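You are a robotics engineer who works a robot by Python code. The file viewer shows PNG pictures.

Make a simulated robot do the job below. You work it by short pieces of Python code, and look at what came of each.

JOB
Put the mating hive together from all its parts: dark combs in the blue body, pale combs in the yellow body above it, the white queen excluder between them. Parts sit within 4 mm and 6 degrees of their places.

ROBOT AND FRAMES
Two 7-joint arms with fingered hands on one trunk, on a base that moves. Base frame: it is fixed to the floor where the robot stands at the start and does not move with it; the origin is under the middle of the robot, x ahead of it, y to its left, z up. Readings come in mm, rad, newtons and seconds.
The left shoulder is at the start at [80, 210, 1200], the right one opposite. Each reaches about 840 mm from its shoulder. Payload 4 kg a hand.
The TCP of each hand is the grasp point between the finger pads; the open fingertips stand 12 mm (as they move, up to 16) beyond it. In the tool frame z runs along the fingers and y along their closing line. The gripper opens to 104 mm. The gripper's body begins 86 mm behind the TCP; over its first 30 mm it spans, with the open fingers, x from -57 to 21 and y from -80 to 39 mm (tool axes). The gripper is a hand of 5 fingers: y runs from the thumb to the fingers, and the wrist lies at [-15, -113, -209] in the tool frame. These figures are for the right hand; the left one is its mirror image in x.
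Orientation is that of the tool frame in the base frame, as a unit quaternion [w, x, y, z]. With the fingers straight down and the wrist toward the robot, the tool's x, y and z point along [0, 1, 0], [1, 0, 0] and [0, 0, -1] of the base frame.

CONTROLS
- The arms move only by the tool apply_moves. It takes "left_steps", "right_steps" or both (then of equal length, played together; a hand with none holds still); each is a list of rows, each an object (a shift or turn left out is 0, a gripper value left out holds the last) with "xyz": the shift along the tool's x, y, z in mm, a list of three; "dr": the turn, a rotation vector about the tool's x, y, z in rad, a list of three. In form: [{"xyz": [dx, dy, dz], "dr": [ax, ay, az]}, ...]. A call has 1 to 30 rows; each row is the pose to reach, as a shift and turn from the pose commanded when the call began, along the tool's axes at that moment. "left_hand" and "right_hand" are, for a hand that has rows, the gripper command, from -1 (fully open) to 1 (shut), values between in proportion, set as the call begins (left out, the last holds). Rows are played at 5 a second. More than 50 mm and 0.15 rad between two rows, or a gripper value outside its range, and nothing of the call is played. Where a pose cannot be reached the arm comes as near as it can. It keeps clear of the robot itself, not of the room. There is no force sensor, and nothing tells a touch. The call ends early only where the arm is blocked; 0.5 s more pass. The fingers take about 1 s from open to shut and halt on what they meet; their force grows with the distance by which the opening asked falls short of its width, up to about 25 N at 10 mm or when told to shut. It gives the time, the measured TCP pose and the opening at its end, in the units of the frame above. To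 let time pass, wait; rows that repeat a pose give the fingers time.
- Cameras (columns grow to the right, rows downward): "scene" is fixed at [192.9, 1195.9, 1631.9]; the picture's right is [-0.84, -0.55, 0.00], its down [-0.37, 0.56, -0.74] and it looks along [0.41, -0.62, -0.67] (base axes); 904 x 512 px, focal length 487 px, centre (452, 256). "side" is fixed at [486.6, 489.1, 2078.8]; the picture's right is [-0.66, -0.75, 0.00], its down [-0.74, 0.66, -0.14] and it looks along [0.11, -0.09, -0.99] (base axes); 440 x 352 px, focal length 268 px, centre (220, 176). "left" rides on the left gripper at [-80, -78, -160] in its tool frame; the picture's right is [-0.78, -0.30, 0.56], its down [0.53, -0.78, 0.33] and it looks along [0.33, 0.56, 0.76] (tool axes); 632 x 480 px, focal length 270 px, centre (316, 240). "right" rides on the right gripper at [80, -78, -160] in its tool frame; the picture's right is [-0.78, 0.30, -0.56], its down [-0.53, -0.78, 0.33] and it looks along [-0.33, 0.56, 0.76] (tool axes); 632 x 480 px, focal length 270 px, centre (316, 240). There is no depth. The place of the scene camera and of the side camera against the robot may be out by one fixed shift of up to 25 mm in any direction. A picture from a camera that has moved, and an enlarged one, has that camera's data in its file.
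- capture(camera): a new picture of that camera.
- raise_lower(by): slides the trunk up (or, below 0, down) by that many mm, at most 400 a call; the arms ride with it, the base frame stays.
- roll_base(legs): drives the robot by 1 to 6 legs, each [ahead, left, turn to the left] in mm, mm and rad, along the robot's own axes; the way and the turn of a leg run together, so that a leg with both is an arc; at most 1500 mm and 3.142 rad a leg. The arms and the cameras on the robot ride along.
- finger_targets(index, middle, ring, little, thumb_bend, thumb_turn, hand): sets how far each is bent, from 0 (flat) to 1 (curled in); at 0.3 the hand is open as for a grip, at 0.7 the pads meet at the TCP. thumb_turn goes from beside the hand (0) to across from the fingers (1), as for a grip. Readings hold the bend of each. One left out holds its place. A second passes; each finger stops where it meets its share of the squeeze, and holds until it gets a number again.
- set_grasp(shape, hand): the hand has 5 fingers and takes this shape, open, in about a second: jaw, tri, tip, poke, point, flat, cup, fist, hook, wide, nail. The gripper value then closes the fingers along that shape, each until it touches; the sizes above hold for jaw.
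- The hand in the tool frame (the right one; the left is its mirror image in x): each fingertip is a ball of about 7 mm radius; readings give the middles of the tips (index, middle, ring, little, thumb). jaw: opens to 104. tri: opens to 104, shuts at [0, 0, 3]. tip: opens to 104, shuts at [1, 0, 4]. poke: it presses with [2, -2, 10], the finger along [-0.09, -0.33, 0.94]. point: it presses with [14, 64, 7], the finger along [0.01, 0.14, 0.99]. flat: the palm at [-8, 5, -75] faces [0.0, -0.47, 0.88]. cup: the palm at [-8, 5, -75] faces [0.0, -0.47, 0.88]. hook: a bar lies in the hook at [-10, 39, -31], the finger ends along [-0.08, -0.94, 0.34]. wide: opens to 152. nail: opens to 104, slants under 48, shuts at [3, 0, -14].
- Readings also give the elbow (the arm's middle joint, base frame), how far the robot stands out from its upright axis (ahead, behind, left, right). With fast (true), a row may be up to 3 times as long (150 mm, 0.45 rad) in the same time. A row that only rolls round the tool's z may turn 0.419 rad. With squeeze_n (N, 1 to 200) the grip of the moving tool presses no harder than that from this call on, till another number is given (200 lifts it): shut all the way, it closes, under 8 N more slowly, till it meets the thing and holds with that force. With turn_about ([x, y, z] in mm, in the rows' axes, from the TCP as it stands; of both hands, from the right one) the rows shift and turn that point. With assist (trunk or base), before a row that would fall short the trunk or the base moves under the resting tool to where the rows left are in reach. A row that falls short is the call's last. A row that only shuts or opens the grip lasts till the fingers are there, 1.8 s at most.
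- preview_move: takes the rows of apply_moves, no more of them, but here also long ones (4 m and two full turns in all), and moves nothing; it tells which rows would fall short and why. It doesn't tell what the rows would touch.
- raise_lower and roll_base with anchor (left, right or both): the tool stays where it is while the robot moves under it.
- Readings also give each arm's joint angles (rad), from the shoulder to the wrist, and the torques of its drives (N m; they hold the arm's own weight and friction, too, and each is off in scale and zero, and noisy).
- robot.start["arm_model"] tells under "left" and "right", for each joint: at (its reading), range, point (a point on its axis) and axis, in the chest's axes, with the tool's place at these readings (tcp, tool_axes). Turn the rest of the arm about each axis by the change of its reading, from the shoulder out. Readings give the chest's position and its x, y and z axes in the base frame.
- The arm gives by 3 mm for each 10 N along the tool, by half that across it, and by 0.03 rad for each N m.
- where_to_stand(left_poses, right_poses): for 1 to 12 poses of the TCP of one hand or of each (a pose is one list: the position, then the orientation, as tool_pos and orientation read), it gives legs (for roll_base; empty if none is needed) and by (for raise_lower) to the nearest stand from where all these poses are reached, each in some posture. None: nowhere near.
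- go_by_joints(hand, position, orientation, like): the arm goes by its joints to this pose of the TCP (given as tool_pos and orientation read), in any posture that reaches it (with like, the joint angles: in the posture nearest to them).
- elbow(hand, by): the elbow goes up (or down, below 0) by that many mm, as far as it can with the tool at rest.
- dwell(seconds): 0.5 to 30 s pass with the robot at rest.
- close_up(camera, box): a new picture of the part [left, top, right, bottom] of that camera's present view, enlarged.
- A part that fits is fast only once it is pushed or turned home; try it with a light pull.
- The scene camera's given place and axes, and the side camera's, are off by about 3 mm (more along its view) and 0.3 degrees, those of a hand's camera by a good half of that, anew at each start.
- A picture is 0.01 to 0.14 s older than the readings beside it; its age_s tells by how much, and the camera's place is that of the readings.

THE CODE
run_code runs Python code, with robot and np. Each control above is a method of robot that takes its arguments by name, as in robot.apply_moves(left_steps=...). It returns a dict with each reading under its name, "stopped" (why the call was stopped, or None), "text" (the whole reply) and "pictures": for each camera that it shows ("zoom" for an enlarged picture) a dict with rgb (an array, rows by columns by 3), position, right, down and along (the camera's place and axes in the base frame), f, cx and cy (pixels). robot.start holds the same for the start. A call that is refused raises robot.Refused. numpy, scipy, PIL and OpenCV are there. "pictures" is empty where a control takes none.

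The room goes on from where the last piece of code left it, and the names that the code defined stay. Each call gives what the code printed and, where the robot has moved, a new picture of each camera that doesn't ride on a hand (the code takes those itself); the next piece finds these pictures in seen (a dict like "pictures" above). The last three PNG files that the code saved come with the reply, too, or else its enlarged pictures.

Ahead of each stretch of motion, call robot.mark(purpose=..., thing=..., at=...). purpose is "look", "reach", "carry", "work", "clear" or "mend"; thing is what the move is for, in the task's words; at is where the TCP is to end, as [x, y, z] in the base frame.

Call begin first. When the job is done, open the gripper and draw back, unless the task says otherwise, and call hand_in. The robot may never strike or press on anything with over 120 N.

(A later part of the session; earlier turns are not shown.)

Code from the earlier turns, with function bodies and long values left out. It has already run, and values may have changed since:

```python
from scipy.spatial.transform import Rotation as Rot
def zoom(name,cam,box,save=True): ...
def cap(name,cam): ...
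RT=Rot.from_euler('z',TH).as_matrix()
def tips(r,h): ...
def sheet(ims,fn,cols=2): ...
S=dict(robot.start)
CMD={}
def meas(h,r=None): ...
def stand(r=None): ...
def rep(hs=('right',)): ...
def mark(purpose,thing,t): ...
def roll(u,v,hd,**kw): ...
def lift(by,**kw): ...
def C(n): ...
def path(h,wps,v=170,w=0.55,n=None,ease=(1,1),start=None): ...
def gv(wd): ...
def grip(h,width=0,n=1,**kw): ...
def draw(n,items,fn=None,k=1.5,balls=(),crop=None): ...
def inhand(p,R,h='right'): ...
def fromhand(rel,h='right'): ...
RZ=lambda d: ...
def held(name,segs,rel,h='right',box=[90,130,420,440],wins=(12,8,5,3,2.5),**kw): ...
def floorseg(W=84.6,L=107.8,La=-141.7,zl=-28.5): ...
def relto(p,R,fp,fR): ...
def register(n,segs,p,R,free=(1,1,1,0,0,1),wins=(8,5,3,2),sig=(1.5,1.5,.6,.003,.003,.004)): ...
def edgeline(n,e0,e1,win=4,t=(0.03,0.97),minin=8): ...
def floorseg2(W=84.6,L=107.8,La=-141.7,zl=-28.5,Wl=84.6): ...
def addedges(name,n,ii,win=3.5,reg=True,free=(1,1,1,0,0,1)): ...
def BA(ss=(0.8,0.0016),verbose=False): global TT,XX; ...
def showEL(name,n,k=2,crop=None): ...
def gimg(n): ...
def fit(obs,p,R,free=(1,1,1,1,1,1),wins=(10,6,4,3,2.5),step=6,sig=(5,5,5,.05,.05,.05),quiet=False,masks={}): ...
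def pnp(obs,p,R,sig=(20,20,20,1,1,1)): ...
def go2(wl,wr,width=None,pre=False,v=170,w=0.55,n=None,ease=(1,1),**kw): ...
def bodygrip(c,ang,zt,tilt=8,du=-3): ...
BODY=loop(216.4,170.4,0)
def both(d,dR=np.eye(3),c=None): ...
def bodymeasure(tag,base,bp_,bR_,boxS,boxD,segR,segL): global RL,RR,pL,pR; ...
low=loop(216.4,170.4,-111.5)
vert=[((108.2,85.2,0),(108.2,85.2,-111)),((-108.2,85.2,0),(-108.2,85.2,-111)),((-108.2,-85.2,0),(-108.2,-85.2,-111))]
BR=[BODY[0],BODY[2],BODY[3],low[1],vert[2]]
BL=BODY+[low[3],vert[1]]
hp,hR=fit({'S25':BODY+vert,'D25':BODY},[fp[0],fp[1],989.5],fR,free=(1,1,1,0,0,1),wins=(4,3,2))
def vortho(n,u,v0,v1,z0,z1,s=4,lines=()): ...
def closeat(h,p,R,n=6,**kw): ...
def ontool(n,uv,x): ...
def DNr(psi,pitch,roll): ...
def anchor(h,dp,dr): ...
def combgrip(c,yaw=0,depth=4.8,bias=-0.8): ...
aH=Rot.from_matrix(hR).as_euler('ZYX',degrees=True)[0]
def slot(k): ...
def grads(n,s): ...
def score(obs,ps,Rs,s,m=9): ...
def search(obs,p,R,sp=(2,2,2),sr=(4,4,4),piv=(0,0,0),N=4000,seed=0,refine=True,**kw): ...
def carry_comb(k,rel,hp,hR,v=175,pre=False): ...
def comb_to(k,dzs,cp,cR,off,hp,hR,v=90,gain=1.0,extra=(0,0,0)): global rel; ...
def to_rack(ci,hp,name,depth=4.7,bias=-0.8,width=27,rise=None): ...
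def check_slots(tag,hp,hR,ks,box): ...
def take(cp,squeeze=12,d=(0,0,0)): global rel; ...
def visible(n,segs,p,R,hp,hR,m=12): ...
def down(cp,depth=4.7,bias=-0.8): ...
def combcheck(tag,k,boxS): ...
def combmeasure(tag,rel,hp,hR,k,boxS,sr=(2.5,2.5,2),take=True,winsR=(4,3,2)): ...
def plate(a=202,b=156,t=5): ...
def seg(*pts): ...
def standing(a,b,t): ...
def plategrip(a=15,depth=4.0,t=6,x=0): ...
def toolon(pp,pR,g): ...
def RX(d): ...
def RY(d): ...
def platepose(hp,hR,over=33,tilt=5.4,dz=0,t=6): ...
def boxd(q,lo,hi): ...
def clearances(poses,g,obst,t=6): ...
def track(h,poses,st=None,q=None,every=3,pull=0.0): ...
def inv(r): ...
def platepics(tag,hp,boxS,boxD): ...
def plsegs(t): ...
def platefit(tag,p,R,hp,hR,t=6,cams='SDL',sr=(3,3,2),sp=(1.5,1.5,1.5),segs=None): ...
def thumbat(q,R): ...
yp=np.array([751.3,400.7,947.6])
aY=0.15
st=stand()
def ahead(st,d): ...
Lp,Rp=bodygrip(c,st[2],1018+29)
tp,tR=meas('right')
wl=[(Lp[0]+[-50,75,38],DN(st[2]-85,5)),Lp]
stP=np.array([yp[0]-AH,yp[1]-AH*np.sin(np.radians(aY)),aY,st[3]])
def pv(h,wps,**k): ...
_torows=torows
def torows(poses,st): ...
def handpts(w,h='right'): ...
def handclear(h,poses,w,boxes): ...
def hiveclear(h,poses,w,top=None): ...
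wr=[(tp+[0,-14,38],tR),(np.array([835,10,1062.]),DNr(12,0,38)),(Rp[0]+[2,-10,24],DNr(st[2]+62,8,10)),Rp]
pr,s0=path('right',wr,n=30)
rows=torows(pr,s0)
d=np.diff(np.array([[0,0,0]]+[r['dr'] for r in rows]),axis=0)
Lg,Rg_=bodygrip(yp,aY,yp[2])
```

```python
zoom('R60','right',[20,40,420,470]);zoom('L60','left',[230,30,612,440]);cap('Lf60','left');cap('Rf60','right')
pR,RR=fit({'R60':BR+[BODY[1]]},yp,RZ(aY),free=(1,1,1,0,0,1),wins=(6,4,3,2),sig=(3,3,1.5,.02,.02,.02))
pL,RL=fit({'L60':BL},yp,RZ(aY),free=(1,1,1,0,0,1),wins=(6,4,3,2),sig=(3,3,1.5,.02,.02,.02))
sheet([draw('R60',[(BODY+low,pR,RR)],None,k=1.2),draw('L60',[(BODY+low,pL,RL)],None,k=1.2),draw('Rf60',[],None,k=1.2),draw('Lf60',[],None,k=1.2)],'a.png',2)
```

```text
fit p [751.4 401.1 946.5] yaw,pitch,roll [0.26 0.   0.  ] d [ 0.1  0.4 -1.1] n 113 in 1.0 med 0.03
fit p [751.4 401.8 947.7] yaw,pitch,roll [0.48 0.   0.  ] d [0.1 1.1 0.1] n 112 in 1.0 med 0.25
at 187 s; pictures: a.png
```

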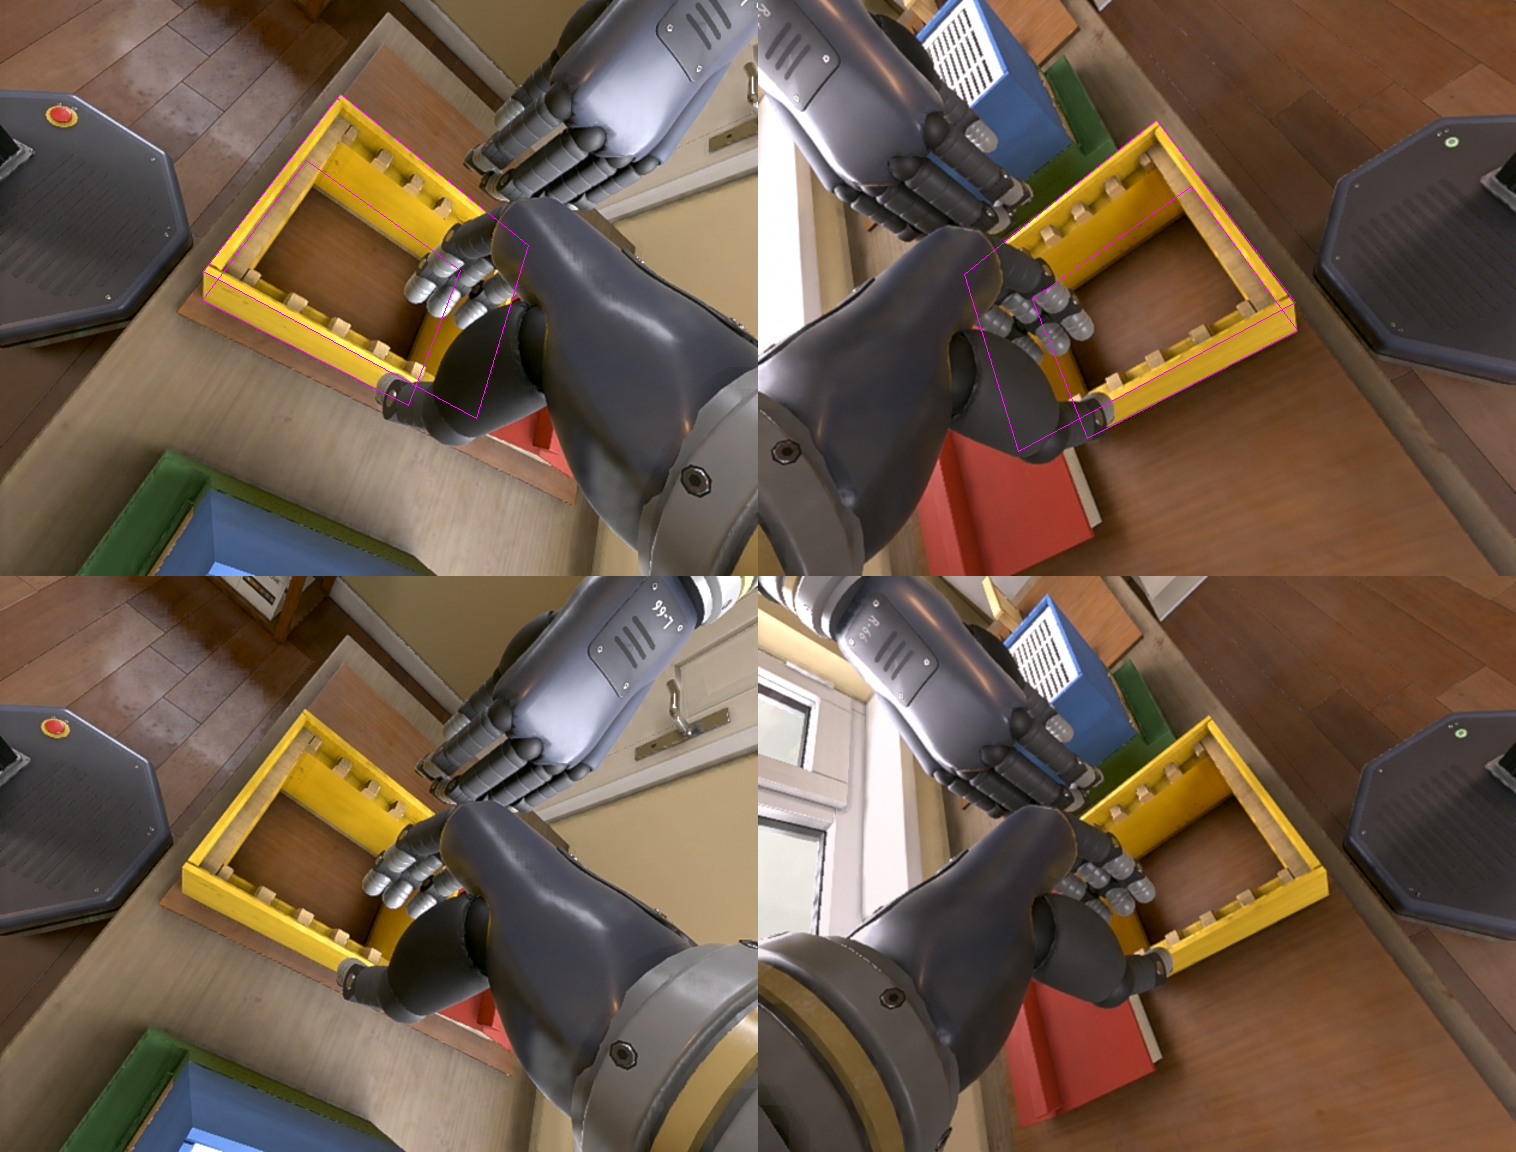

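```python
Lg=bodygrip(pL,0.3,947.5)[0];Rg_=bodygrip(pR,0.25,947.5)[1]
go2([(Lg[0]+[0,0,50],Lg[1]),Lg],[(Rg_[0]+[0,0,50],Rg_[1]),Rg_],v=110,right_hand=gv(29));rep(['left','right'])
for h,p,R in (('left',pL,RL),('right',pR,RR)): print(h,np.round((tips(S,h)@RT-p)@R,1).tolist(),S[h+'_joint torques'])
```

```text
rows 7
t 189.3 stopped None stand [ 246.6  400.8   -0.1 1346.2]
  left [748.8 478.1 919. ] x [1.    0.003 0.002] y [ 0.003 -0.99  -0.138] z [ 0.001  0.138 -0.99 ] w 28.2 
    q [0.478, 0.853, -1.234, 1.14, 1.236, -1.265, -1.096] elbow [ 514.1  730.2 1142.1]
    meas-cmd [-1.2  1.9 -0.1] [0.002 0.004 0.008]
  right [750.5 326.9 918.1] x [-1.    -0.001 -0.002] y [-0.001  0.99  -0.141] z [ 0.002 -0.141 -0.99 ] w 31.7 
    q [0.066, 0.586, -0.318, 1.136, 0.661, -1.571, -1.319] elbow [ 473.   178.  1084.8]
    meas-cmd [ 1.4 -0.2 -0.7] [ 0.003  0.001 -0.006]
left [[-8.3, 54.8, -35.8], [9.5, 56.6, -35.8], [24.9, 54.6, -31.7], [41.2, 50.6, -20.1], [-2.0, 99.5, -28.4]] [-0.94, 10.11, 3.18, 4.16, 0.55, 0.34, 0.09]
right [[-7.2, -53.6, -35.6], [9.5, -54.6, -35.7], [26.4, -52.9, -31.1], [41.3, -48.8, -19.7], [-0.9, -97.8, -27.2]] [-0.3, 12.54, 1.67, 4.89, 0.69, 0.17, 0.02]
at 189 s; pictures: scene, side
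```

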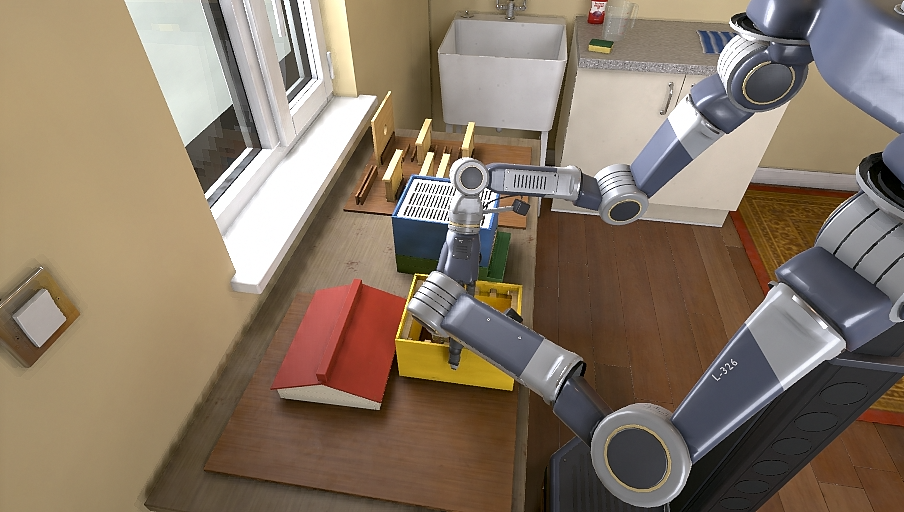

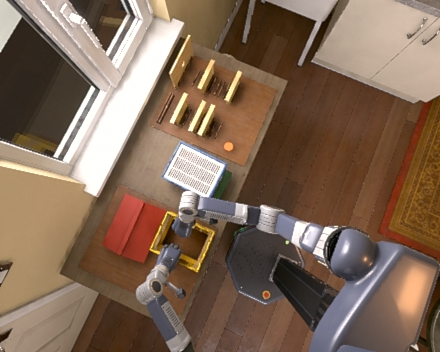

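```python
grip('both',n=6,squeeze_n=22);rep(['left','right'])
zoom('R61','right',[20,40,420,470]);zoom('L61','left',[230,30,612,440])
pR,RR=fit({'R61':BR+[BODY[1]]},pR,RR,wins=(6,4,3,2),sig=(3,3,1.5,.01,.01,.02))
pL,RL=fit({'L61':BL},pL,RL,wins=(6,4,3,2),sig=(3,3,1.5,.01,.01,.02))
relR=inhand(pR,RR,'right');relL=inhand(pL,RL,'left')
for h,p,R in (('left',pL,RL),('right',pR,RR)): print(h,np.round((tips(S,h)@RT-p)@R,1).tolist(),S[h+'_joint torques'])
sheet([draw('R61',[(BODY+low,pR,RR)],None,k=1.2),draw('L61',[(BODY+low,pL,RL)],None,k=1.2)],'a.png',2)
```

```text
t 191.7 stopped None stand [ 246.6  400.8   -0.1 1346.2]
  left [747.8 477.9 917.6] x [1.    0.001 0.001] y [ 0.001 -0.991 -0.137] z [ 0.001  0.137 -0.991] w 13.6 
    q [0.478, 0.85, -1.234, 1.138, 1.237, -1.264, -1.101] elbow [ 512.4  731.7 1143.2]
    meas-cmd [-2.2  1.7 -1.5] [0.    0.004 0.006]
  right [750.7 326.9 918.1] x [-1.    -0.007 -0.002] y [-0.007  0.99  -0.139] z [ 0.003 -0.139 -0.99 ] w 11.1 
    q [0.066, 0.588, -0.316, 1.133, 0.667, -1.573, -1.325] elbow [ 473.   175.9 1083.2]
    meas-cmd [ 1.6 -0.2 -0.7] [0.005 0.001 0.001]
fit p [750.3 399.6 946.4] yaw,pitch,roll [ 0.18 -0.09  0.14] d [-1.  -1.5 -0.1] n 140 in 0.98 med 0.02
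fit p [751.9 400.4 946.2] yaw,pitch,roll [ 0.15 -0.03  0.16] d [ 0.5 -1.3 -1.5] n 146 in 0.9 med 0.2
left [[-9.6, 63.0, -35.0], [6.4, 62.7, -35.3], [23.6, 62.6, -31.7], [38.4, 64.6, -18.5], [-3.9, 90.0, -29.4]] [-0.26, 10.48, 3.29, 3.71, 0.29, 0.17, 0.17]
right [[-6.3, -62.7, -33.5], [11.4, -61.7, -33.2], [27.4, -61.0, -30.0], [42.6, -62.1, -17.0], [0.3, -89.0, -28.7]] [-0.93, 11.53, 1.72, 5.12, 0.91, 0.13, 0.09]
at 192 s; pictures: scene, side, a.png
```

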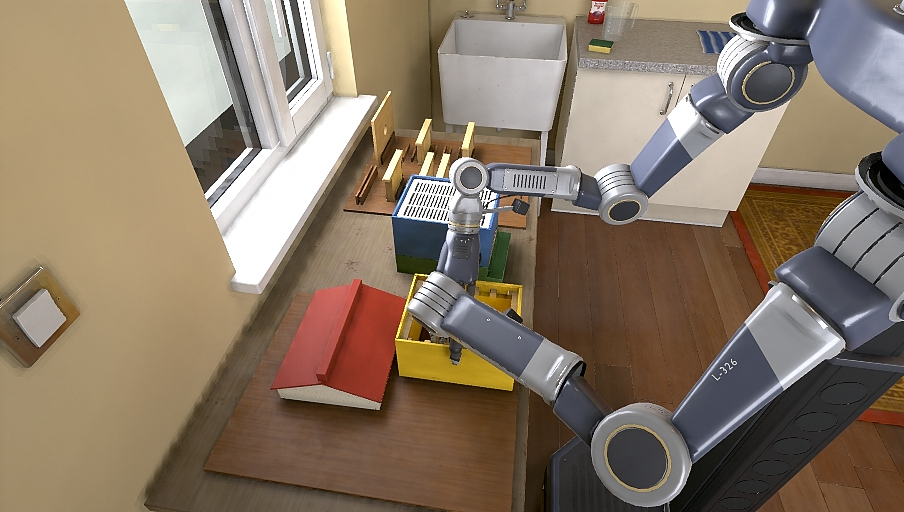

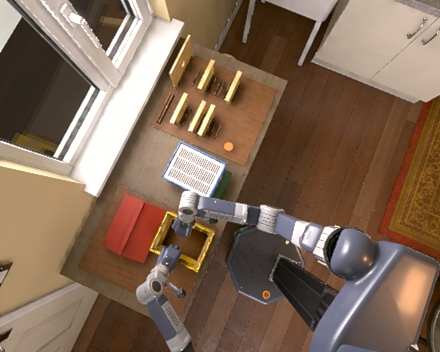

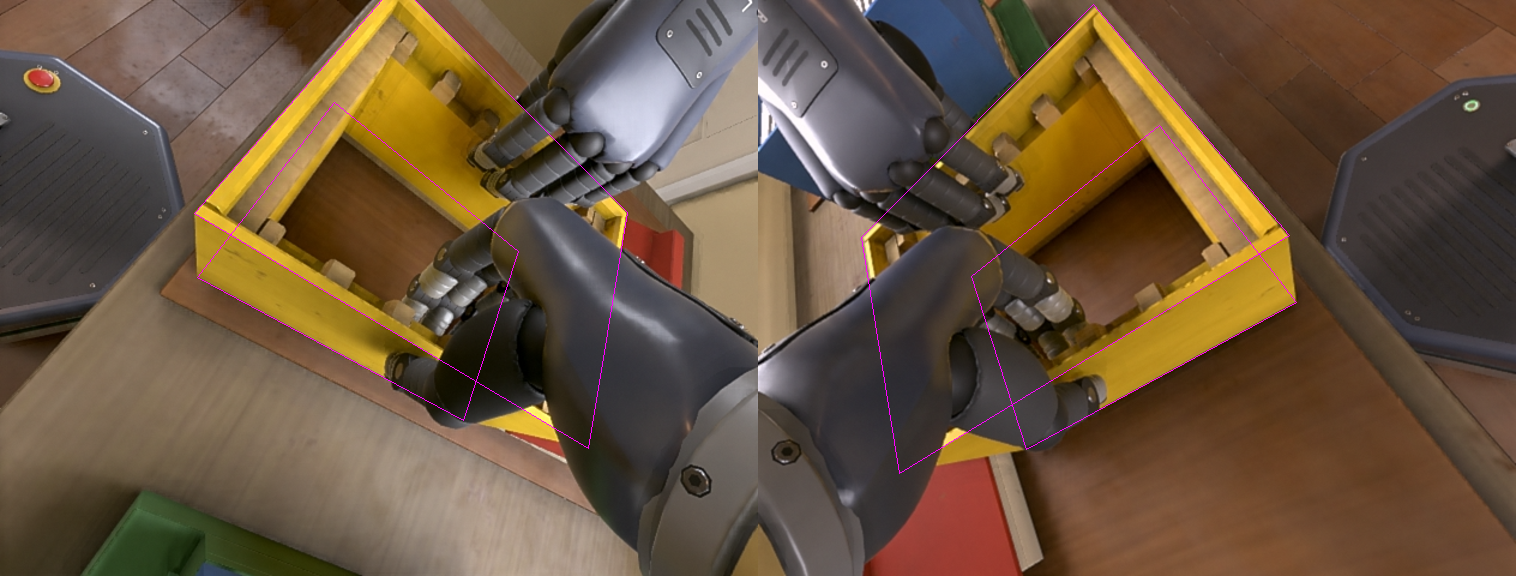

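```python
ytop=hp+[0,0,112.2]
mark('carry','yellow body',bodygrip(hp,aH,ytop[2])[1][0])
L_,R_=both(np.array([0,0,66.]));go2([L_],[R_],v=90);rep(['left','right'])
if not S['stopped']:
    lift(118);rep(['left','right'])
zoom('R62','right',[20,40,420,470]);zoom('L62','left',[230,30,612,440])
pR,RR=fit({'R62':BR+[BODY[1]]},*fromhand(relR,'right'),wins=(8,5,3,2),sig=(3,3,2,.02,.02,.02))
pL,RL=fit({'L62':BL},*fromhand(relL,'left'),wins=(8,5,3,2),sig=(3,3,2,.02,.02,.02))
sheet([draw('R62',[(BODY+low,pR,RR)],None,k=1.2),draw('L62',[(BODY+low,pL,RL)],None,k=1.2)],'a.png',2)
```

```text
rows 6
t 193.3 stopped None stand [ 246.6  400.8   -0.1 1346.3]
  left [749.6 480.1 984.8] x [1.    0.003 0.001] y [ 0.003 -0.991 -0.135] z [ 0.     0.135 -0.991] w 13.6 
    q [0.504, 0.941, -1.197, 1.272, 1.278, -1.384, -0.979] elbow [ 522.3  744.  1162.1]
    meas-cmd [-0.1  3.9 -0.3] [-0.002  0.004  0.008]
  right [747.2 328.6 985.9] x [-1.    -0.007 -0.002] y [-0.007  0.99  -0.139] z [ 0.003 -0.139 -0.99 ] w 10.4 
    q [0.066, 0.651, -0.302, 1.269, 0.689, -1.738, -1.218] elbow [ 488.6  175.9 1096.4]
    meas-cmd [-1.8  1.2  1.1] [0.005 0.001 0.001]
t 195.3 stopped None stand [ 246.6  400.8   -0.1 1463.1]
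  left [ 748.2  478.2 1101.9] x [1.    0.003 0.001] y [ 0.003 -0.991 -0.135] z [ 0.     0.135 -0.991] w 13.5 
    q [0.504, 0.941, -1.197, 1.276, 1.276, -1.386, -0.976] elbow [ 524.4  744.1 1278.5]
    meas-cmd [-1.5  2.  -1.2] [-0.002  0.004  0.008]
  right [ 749.3  327.6 1103. ] x [-1.    -0.007 -0.002] y [-0.007  0.99  -0.139] z [ 0.003 -0.139 -0.99 ] w 10.3 
    q [0.07, 0.653, -0.304, 1.271, 0.691, -1.74, -1.218] elbow [ 490.7  177.1 1214.2]
    meas-cmd [0.3 0.3 0.2] [0.005 0.001 0.001]
fit p [ 750.5  401.  1129.8] yaw,pitch,roll [0.03 0.08 0.32] d [ 1.6  0.7 -1.5] n 136 in 0.85 med 0.21
fit p [ 750.   400.7 1129.7] yaw,pitch,roll [ 0.18 -0.3   0.4 ] d [-2.4 -0.2 -0.9] n 148 in 0.86 med 0.24
at 195 s; pictures: scene, side, a.png
```

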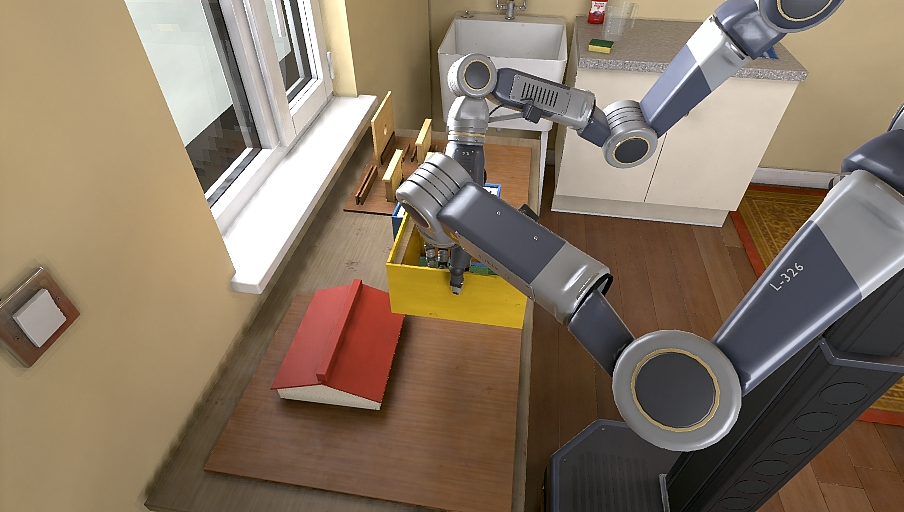

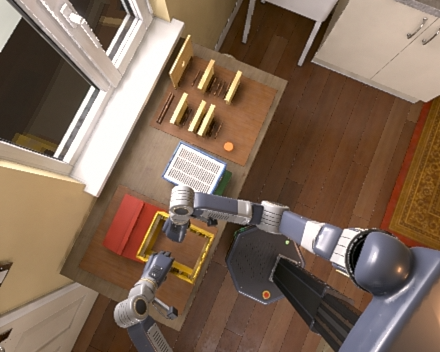

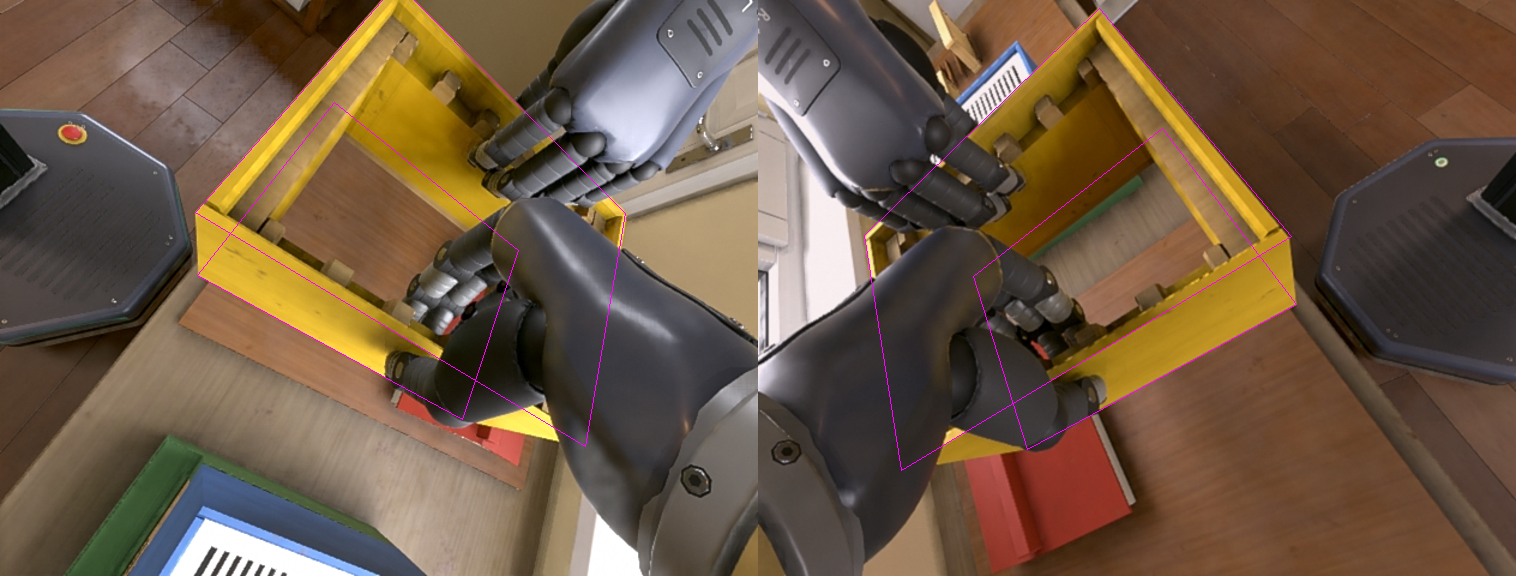

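```python
relR=inhand(pR,RR,'right');relL=inhand(pL,RL,'left')
st=stand();pm=(pR+pL)/2;am=(Rot.from_matrix(RR).as_euler('ZYX',degrees=True)[0]+Rot.from_matrix(RL).as_euler('ZYX',degrees=True)[0])/2
loc_=RZ(-st[2])@(pm-[st[0],st[1],pm[2]]);hd=st[2]+aH-am;tgt=hp-RZ(hd)@loc_;print(loc_,hd,tgt)
roll(min(tgt[0],319),tgt[1],hd);rep(['left','right'])
print(fromhand(relR,'right')[0]-hp,fromhand(relL,'left')[0]-hp)
cap('Rf63','right');cap('Lf63','left')
p,R=fromhand(relR,'right')
sheet([draw('Rf63',[(BODY+low,p,R),(BODY+low+vert,hp,hR)],None,k=1.3),draw('Lf63',[(BODY+low,p,R),(BODY+low+vert,hp,hR)],None,k=1.3)],'a.png',2)
```

```text
[503.701   0.762   0.   ] -2.8248622392169427 [320.587 139.261 989.022]
leg [  79.046 -259.68    -0.048]
t 197.8 stopped None stand [ 315.8  137.2   -2.6 1463.5]
  left [ 824.   187.3 1101.8] x [ 0.999 -0.044  0.   ] y [-0.044 -0.989 -0.138] z [ 0.006  0.138 -0.99 ] w 13.2 
    q [0.504, 0.941, -1.197, 1.278, 1.276, -1.386, -0.976] elbow [ 610.5  465.7 1282.2]
    meas-cmd [ 2.3 -3.6 -1.3] [0.002 0.005 0.004]
  right [ 815.6   39.1 1101.3] x [-0.999  0.04  -0.002] y [ 0.04   0.99  -0.137] z [-0.004 -0.137 -0.991] w 10.3 
    q [0.07, 0.653, -0.304, 1.271, 0.691, -1.74, -1.216] elbow [ 549.  -102.8 1211.7]
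    meas-cmd [ 1.  -3.1 -1.5] [ 0.008  0.001 -0.004]
[ -3.375  -2.963 139.316] [ -1.501  -5.554 140.317]
at 198 s; pictures: scene, side, a.png
```

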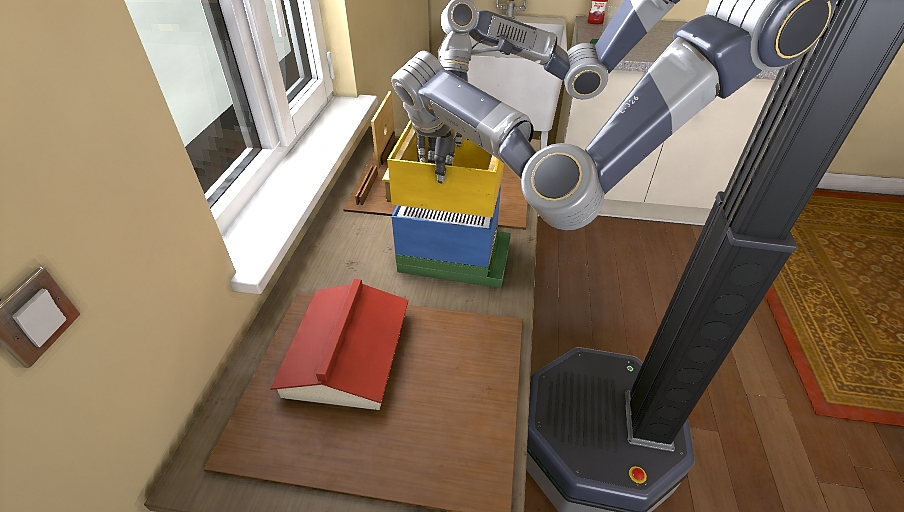

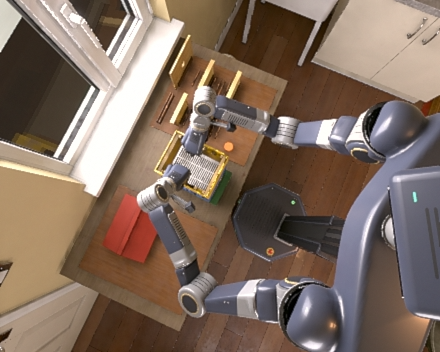

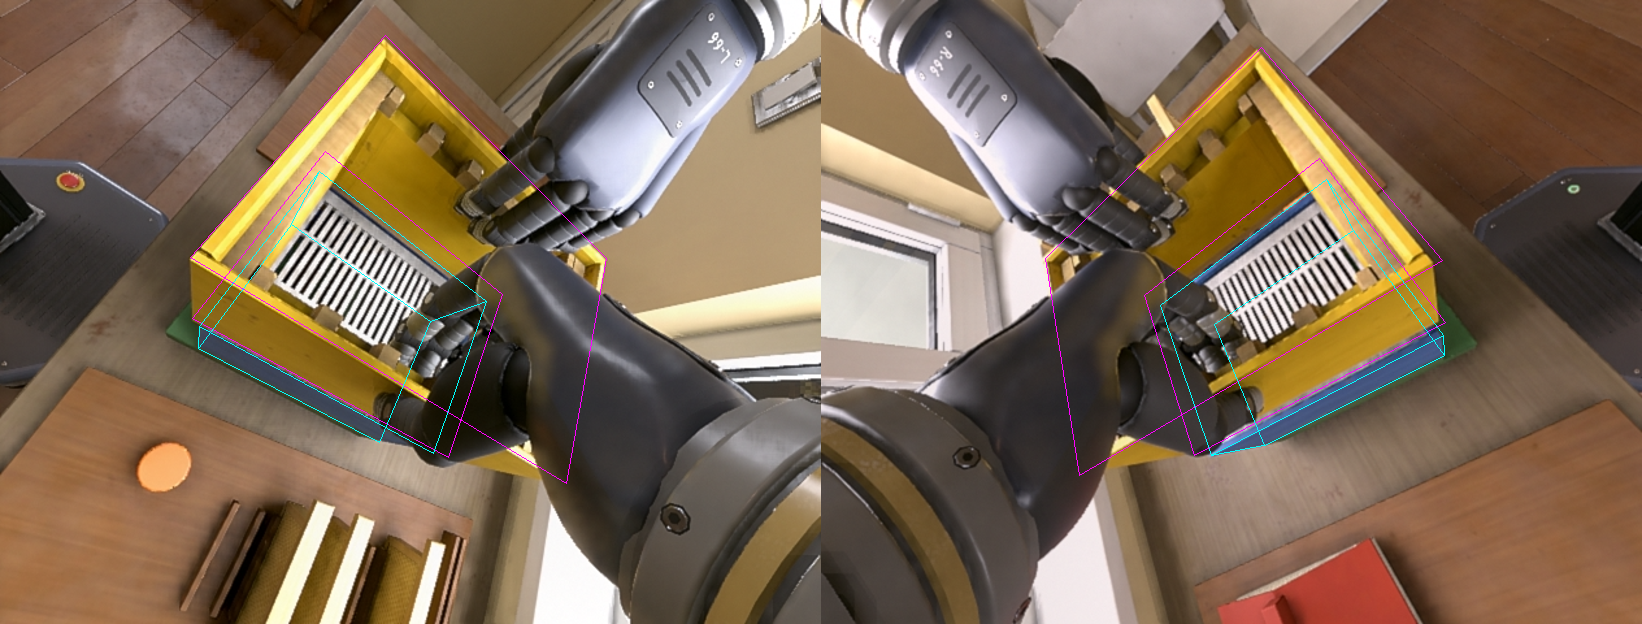

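```python
segR=[BODY[1],low[1],vert[2]];segL=[BODY[3],low[3],vert[1],vert[0]]
pa,Ra=bodymeasure('64',BODY+low+vert,hp,hR,[375,115,520,285],[140,115,240,205],segR,segL)
draw('D64',[(BODY,pa,Ra),(BODY,hp,hR)],'e.png',k=1.6)
```

```text
register
fit p [823.3 116.6 989.1] yaw,pitch,roll [-2.69  0.    0.  ] d [-0.4  1.4  0.1] n 59 in 0.68 med 0.18
fit p [824.2 115.6 989. ] yaw,pitch,roll [-2.59  0.    0.  ] d [0.5 0.4 0. ] n 61 in 0.97 med 0.22
fit p [ 820.8  110.2 1127.2] yaw,pitch,roll [-2.78 -0.25  0.83] d [ 0.1 -0.6 -1.1] n 140 in 0.92 med 0.15
fit p [ 821.9  109.7 1128. ] yaw,pitch,roll [-2.69 -0.63 -0.42] d [ 0.1  0.5 -1.4] n 134 in 0.93 med 0.09
fit p [ 821.3  109.6 1128. ] yaw,pitch,roll [-2.92 -0.41 -0.26] d [ 0.  -0.4  0.5] n 577 in 0.69 med 0.59
R top (array([ -2.7,  -5.1, 138.1]), array([-0.15, -0.25,  0.83])) foot [-2.2 -3.4 19.1]
L top (array([ -1.6,  -5.6, 139. ]), array([-0.06, -0.63, -0.42])) foot [-0.3 -6.4 20. ]
all top (array([ -2.1,  -5.7, 139. ]), array([-0.29, -0.41, -0.26])) foot [-1.3 -6.3 20. ]
at 198 s; pictures: a.png, d.png, e.png
```

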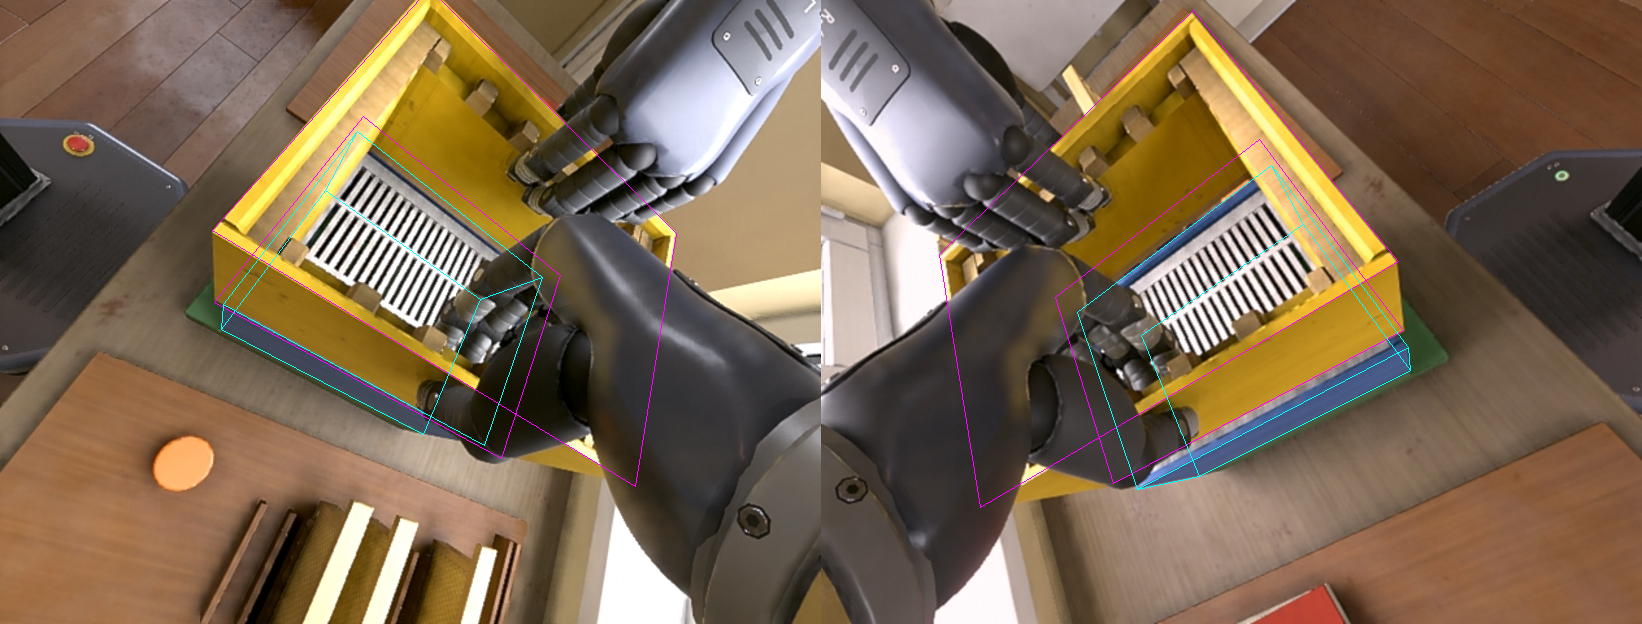

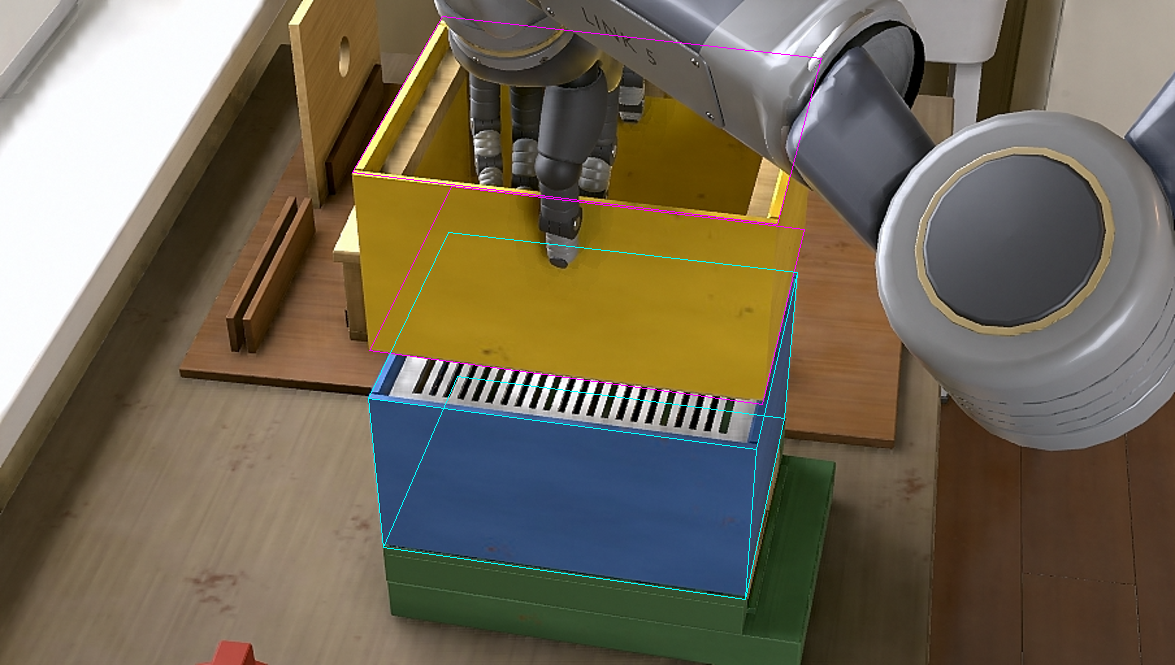

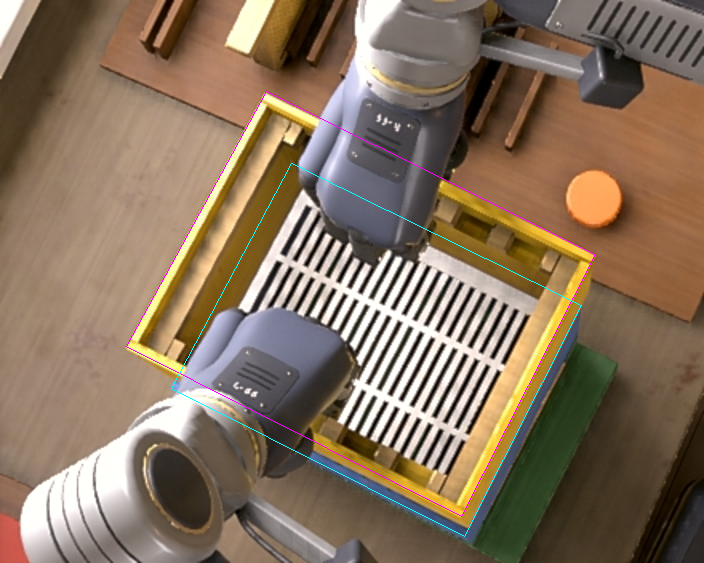

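```python
relR=inhand(pR,RR,'right');relL=inhand(pL,RL,'left')
L_,R_=both(hR@np.array([1.6,5.3,-15.]),RZ(0.15),pa);go2([L_],[R_],v=35,n=3);rep(['left','right'])
pa,Ra=bodymeasure('65',BODY+low+vert,hp,hR,[375,115,520,285],[140,115,240,205],segR,segL)
```

```text
rows 3
t 198.7 stopped None stand [ 315.9  137.3   -2.6 1464.3]
  left [ 823.7  194.9 1087.3] x [ 0.999 -0.042  0.   ] y [-0.042 -0.99  -0.136] z [ 0.006  0.136 -0.991] w 13.2 
    q [0.515, 0.916, -1.204, 1.251, 1.264, -1.365, -1.012] elbow [ 606.3  466.1 1271.8]
    meas-cmd [ 0.3 -1.1 -0.8] [0.    0.005 0.004]
  right [ 818.6   46.5 1086.3] x [-0.999  0.04  -0.001] y [ 0.04   0.99  -0.139] z [-0.004 -0.138 -0.99 ] w 10.3 
    q [0.058, 0.642, -0.311, 1.232, 0.684, -1.696, -1.234] elbow [ 545.7  -98.1 1211. ]
    meas-cmd [ 2.  -0.8 -1.5] [ 0.006  0.002 -0.006]
register
fit p [823.6 115.9 989. ] yaw,pitch,roll [-2.64  0.    0.  ] d [-0.1  0.7 -0. ] n 61 in 1.0 med 0.24
fit p [823.4 116.8 989. ] yaw,pitch,roll [-2.59  0.    0.  ] d [-0.3  1.6 -0. ] n 60 in 1.0 med 0.24
fit p [ 822.1  117.9 1112.1] yaw,pitch,roll [-2.47 -0.21  0.28] d [-1.8  0.9  0.1] n 138 in 0.96 med 0.05
fit p [ 822.8  117.5 1112.7] yaw,pitch,roll [-2.39 -0.96 -0.01] d [ 0.7  1.7 -0.9] n 145 in 0.91 med 0.18
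fit p [ 822.4  117.7 1112.7] yaw,pitch,roll [-2.51 -0.32  0.01] d [-0.1 -0.1  0.2] n 587 in 0.79 med 0.41
R top (array([ -1.7,   2.7, 123.1]), array([ 0.16, -0.21,  0.28])) foot [-1.3  3.2  4.1]
L top (array([ -1. ,   2.3, 123.7]), array([ 0.24, -0.96, -0.01])) foot [1.  2.3 4.7]
all top (array([ -1.4,   2.4, 123.7]), array([ 0.12, -0.32,  0.01])) foot [-0.8  2.4  4.7]
at 199 s; pictures: scene, side, a.png, d.png
```

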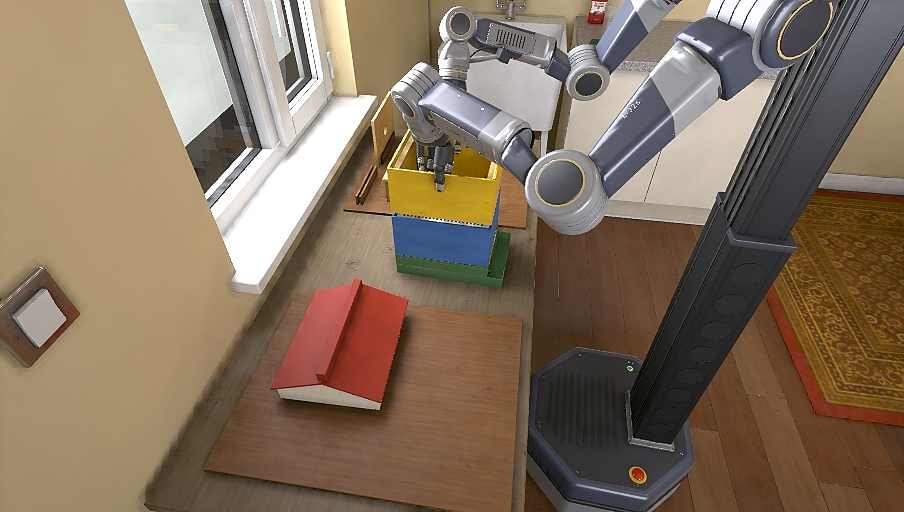

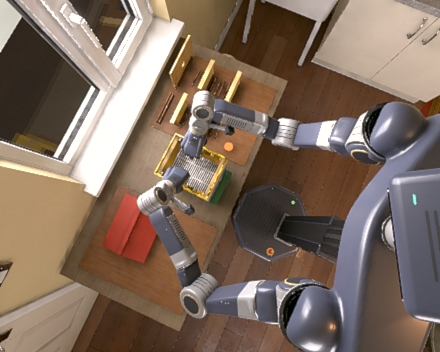

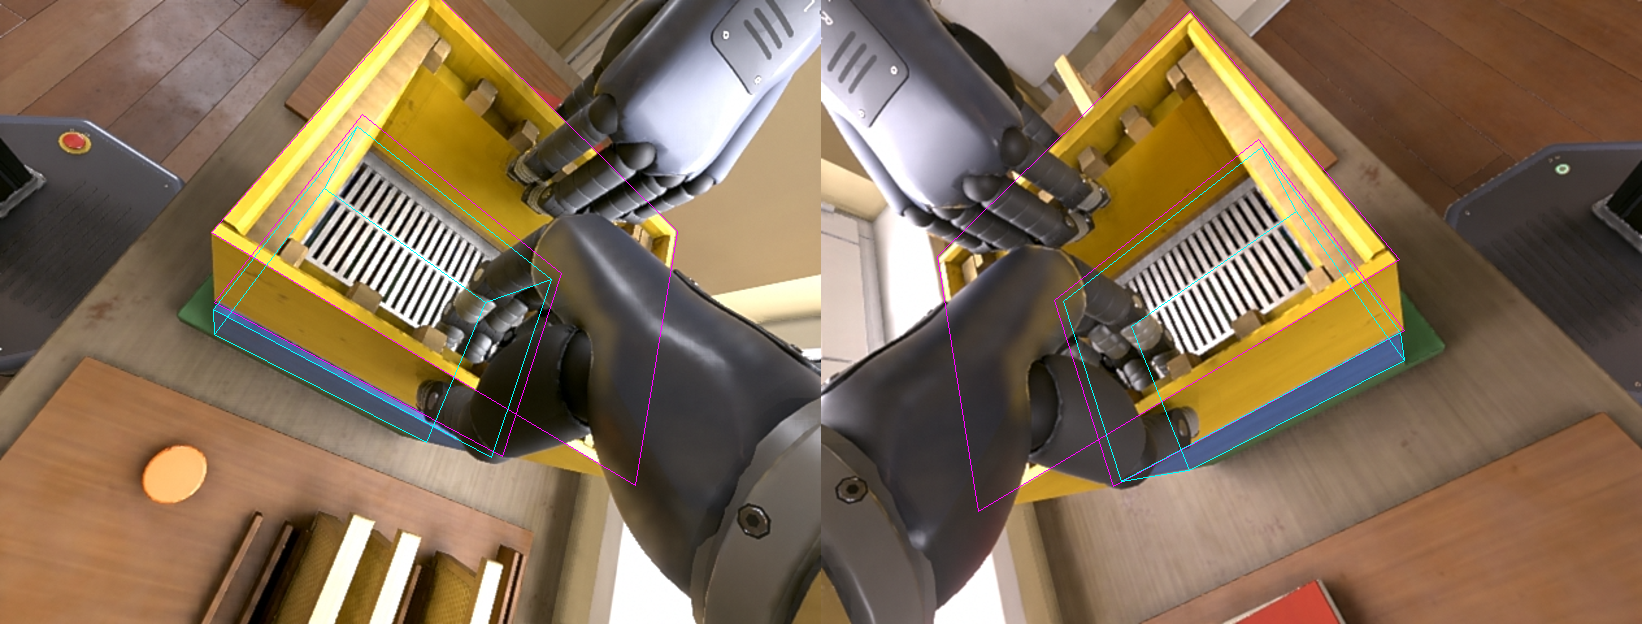

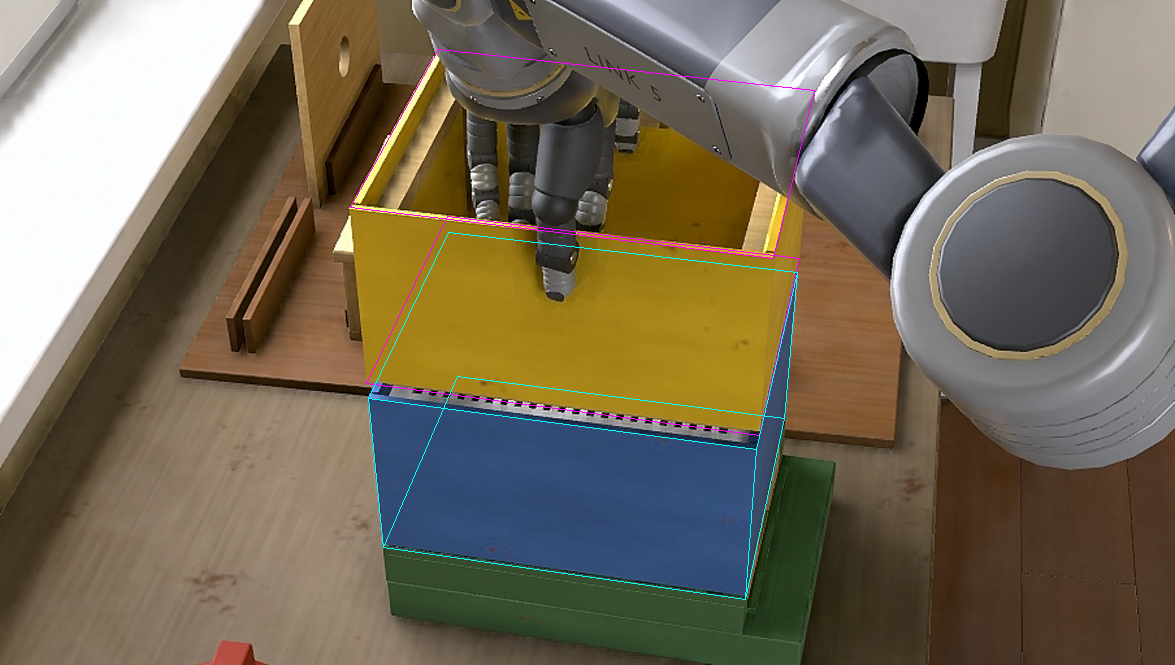

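```python
relR=inhand(pR,RR,'right');relL=inhand(pL,RL,'left')
La,Ra_=both(hR@np.array([0.7,-2.1,-2.5]));Lb,Rb_=both(hR@np.array([0.7,-2.1,-12.5]))
go2([La,Lb],[Ra_,Rb_],v=20,n=4);rep(['left','right'])
pa,Ra=bodymeasure('66',BODY+low+vert,hp,hR,[375,115,520,285],[140,115,240,205],segR,segL)
print(S['left_joint torques'],S['right_joint torques'])
```

```text
rows 4
t 199.8 stopped None stand [ 315.9  137.3   -2.6 1464.3]
  left [ 825.6  193.6 1074.5] x [ 0.999 -0.042  0.001] y [-0.042 -0.99  -0.138] z [ 0.006  0.138 -0.99 ] w 13.1 
    q [0.499, 0.901, -1.206, 1.218, 1.255, -1.34, -1.035] elbow [ 606.4  461.1 1273.2]
    meas-cmd [ 1.5 -0.3 -1.1] [0.002 0.005 0.004]
  right [ 819.    42.5 1075.5] x [-0.999  0.036  0.001] y [ 0.036  0.99  -0.14 ] z [-0.006 -0.14  -0.99 ] w 10.0 
    q [0.061, 0.635, -0.311, 1.201, 0.684, -1.669, -1.262] elbow [ 545.6  -99.2 1208.7]
    meas-cmd [ 1.8 -2.6  0.2] [ 0.004  0.004 -0.003]
register
fit p [823.8 116.3 989. ] yaw,pitch,roll [-2.62  0.    0.  ] d [0.1 1.1 0. ] n 61 in 0.92 med 0.25
fit p [823.8 115.3 989.1] yaw,pitch,roll [-2.59  0.    0.  ] d [0.1 0.1 0. ] n 60 in 0.98 med 0.26
fit p [ 824.1  115.6 1099. ] yaw,pitch,roll [-2.52 -0.05 -0.1 ] d [ 1.9  2.7 -2.2] n 141 in 0.94 med 0.2
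fit p [ 824.6  115.6 1099.7] yaw,pitch,roll [-2.55 -0.18 -0.42] d [ 0.1 -0.5 -0.1] n 141 in 0.89 med 0.07
fit p [ 824.3  115.4 1099.6] yaw,pitch,roll [-2.54 -0.13 -0.34] d [-0.  -0.2  0.3] n 599 in 0.81 med 0.43
R top (array([  0.3,   0.4, 110. ]), array([ 0.11, -0.05, -0.1 ])) foot [ 0.4  0.2 -9. ]
L top (array([  0.8,   0.4, 110.6]), array([ 0.09, -0.18, -0.42])) foot [ 1.2 -0.4 -8.3]
all top (array([  0.6,   0.2, 110.6]), array([ 0.09, -0.13, -0.34])) foot [ 0.8 -0.5 -8.4]
[-1.56, 11.27, 4.15, 4.65, 1.01, 0.6, 0.16] [-1.0, 13.31, 1.97, 6.37, 0.99, 0.38, 0.14]
at 200 s; pictures: scene, side, a.png, d.png
```

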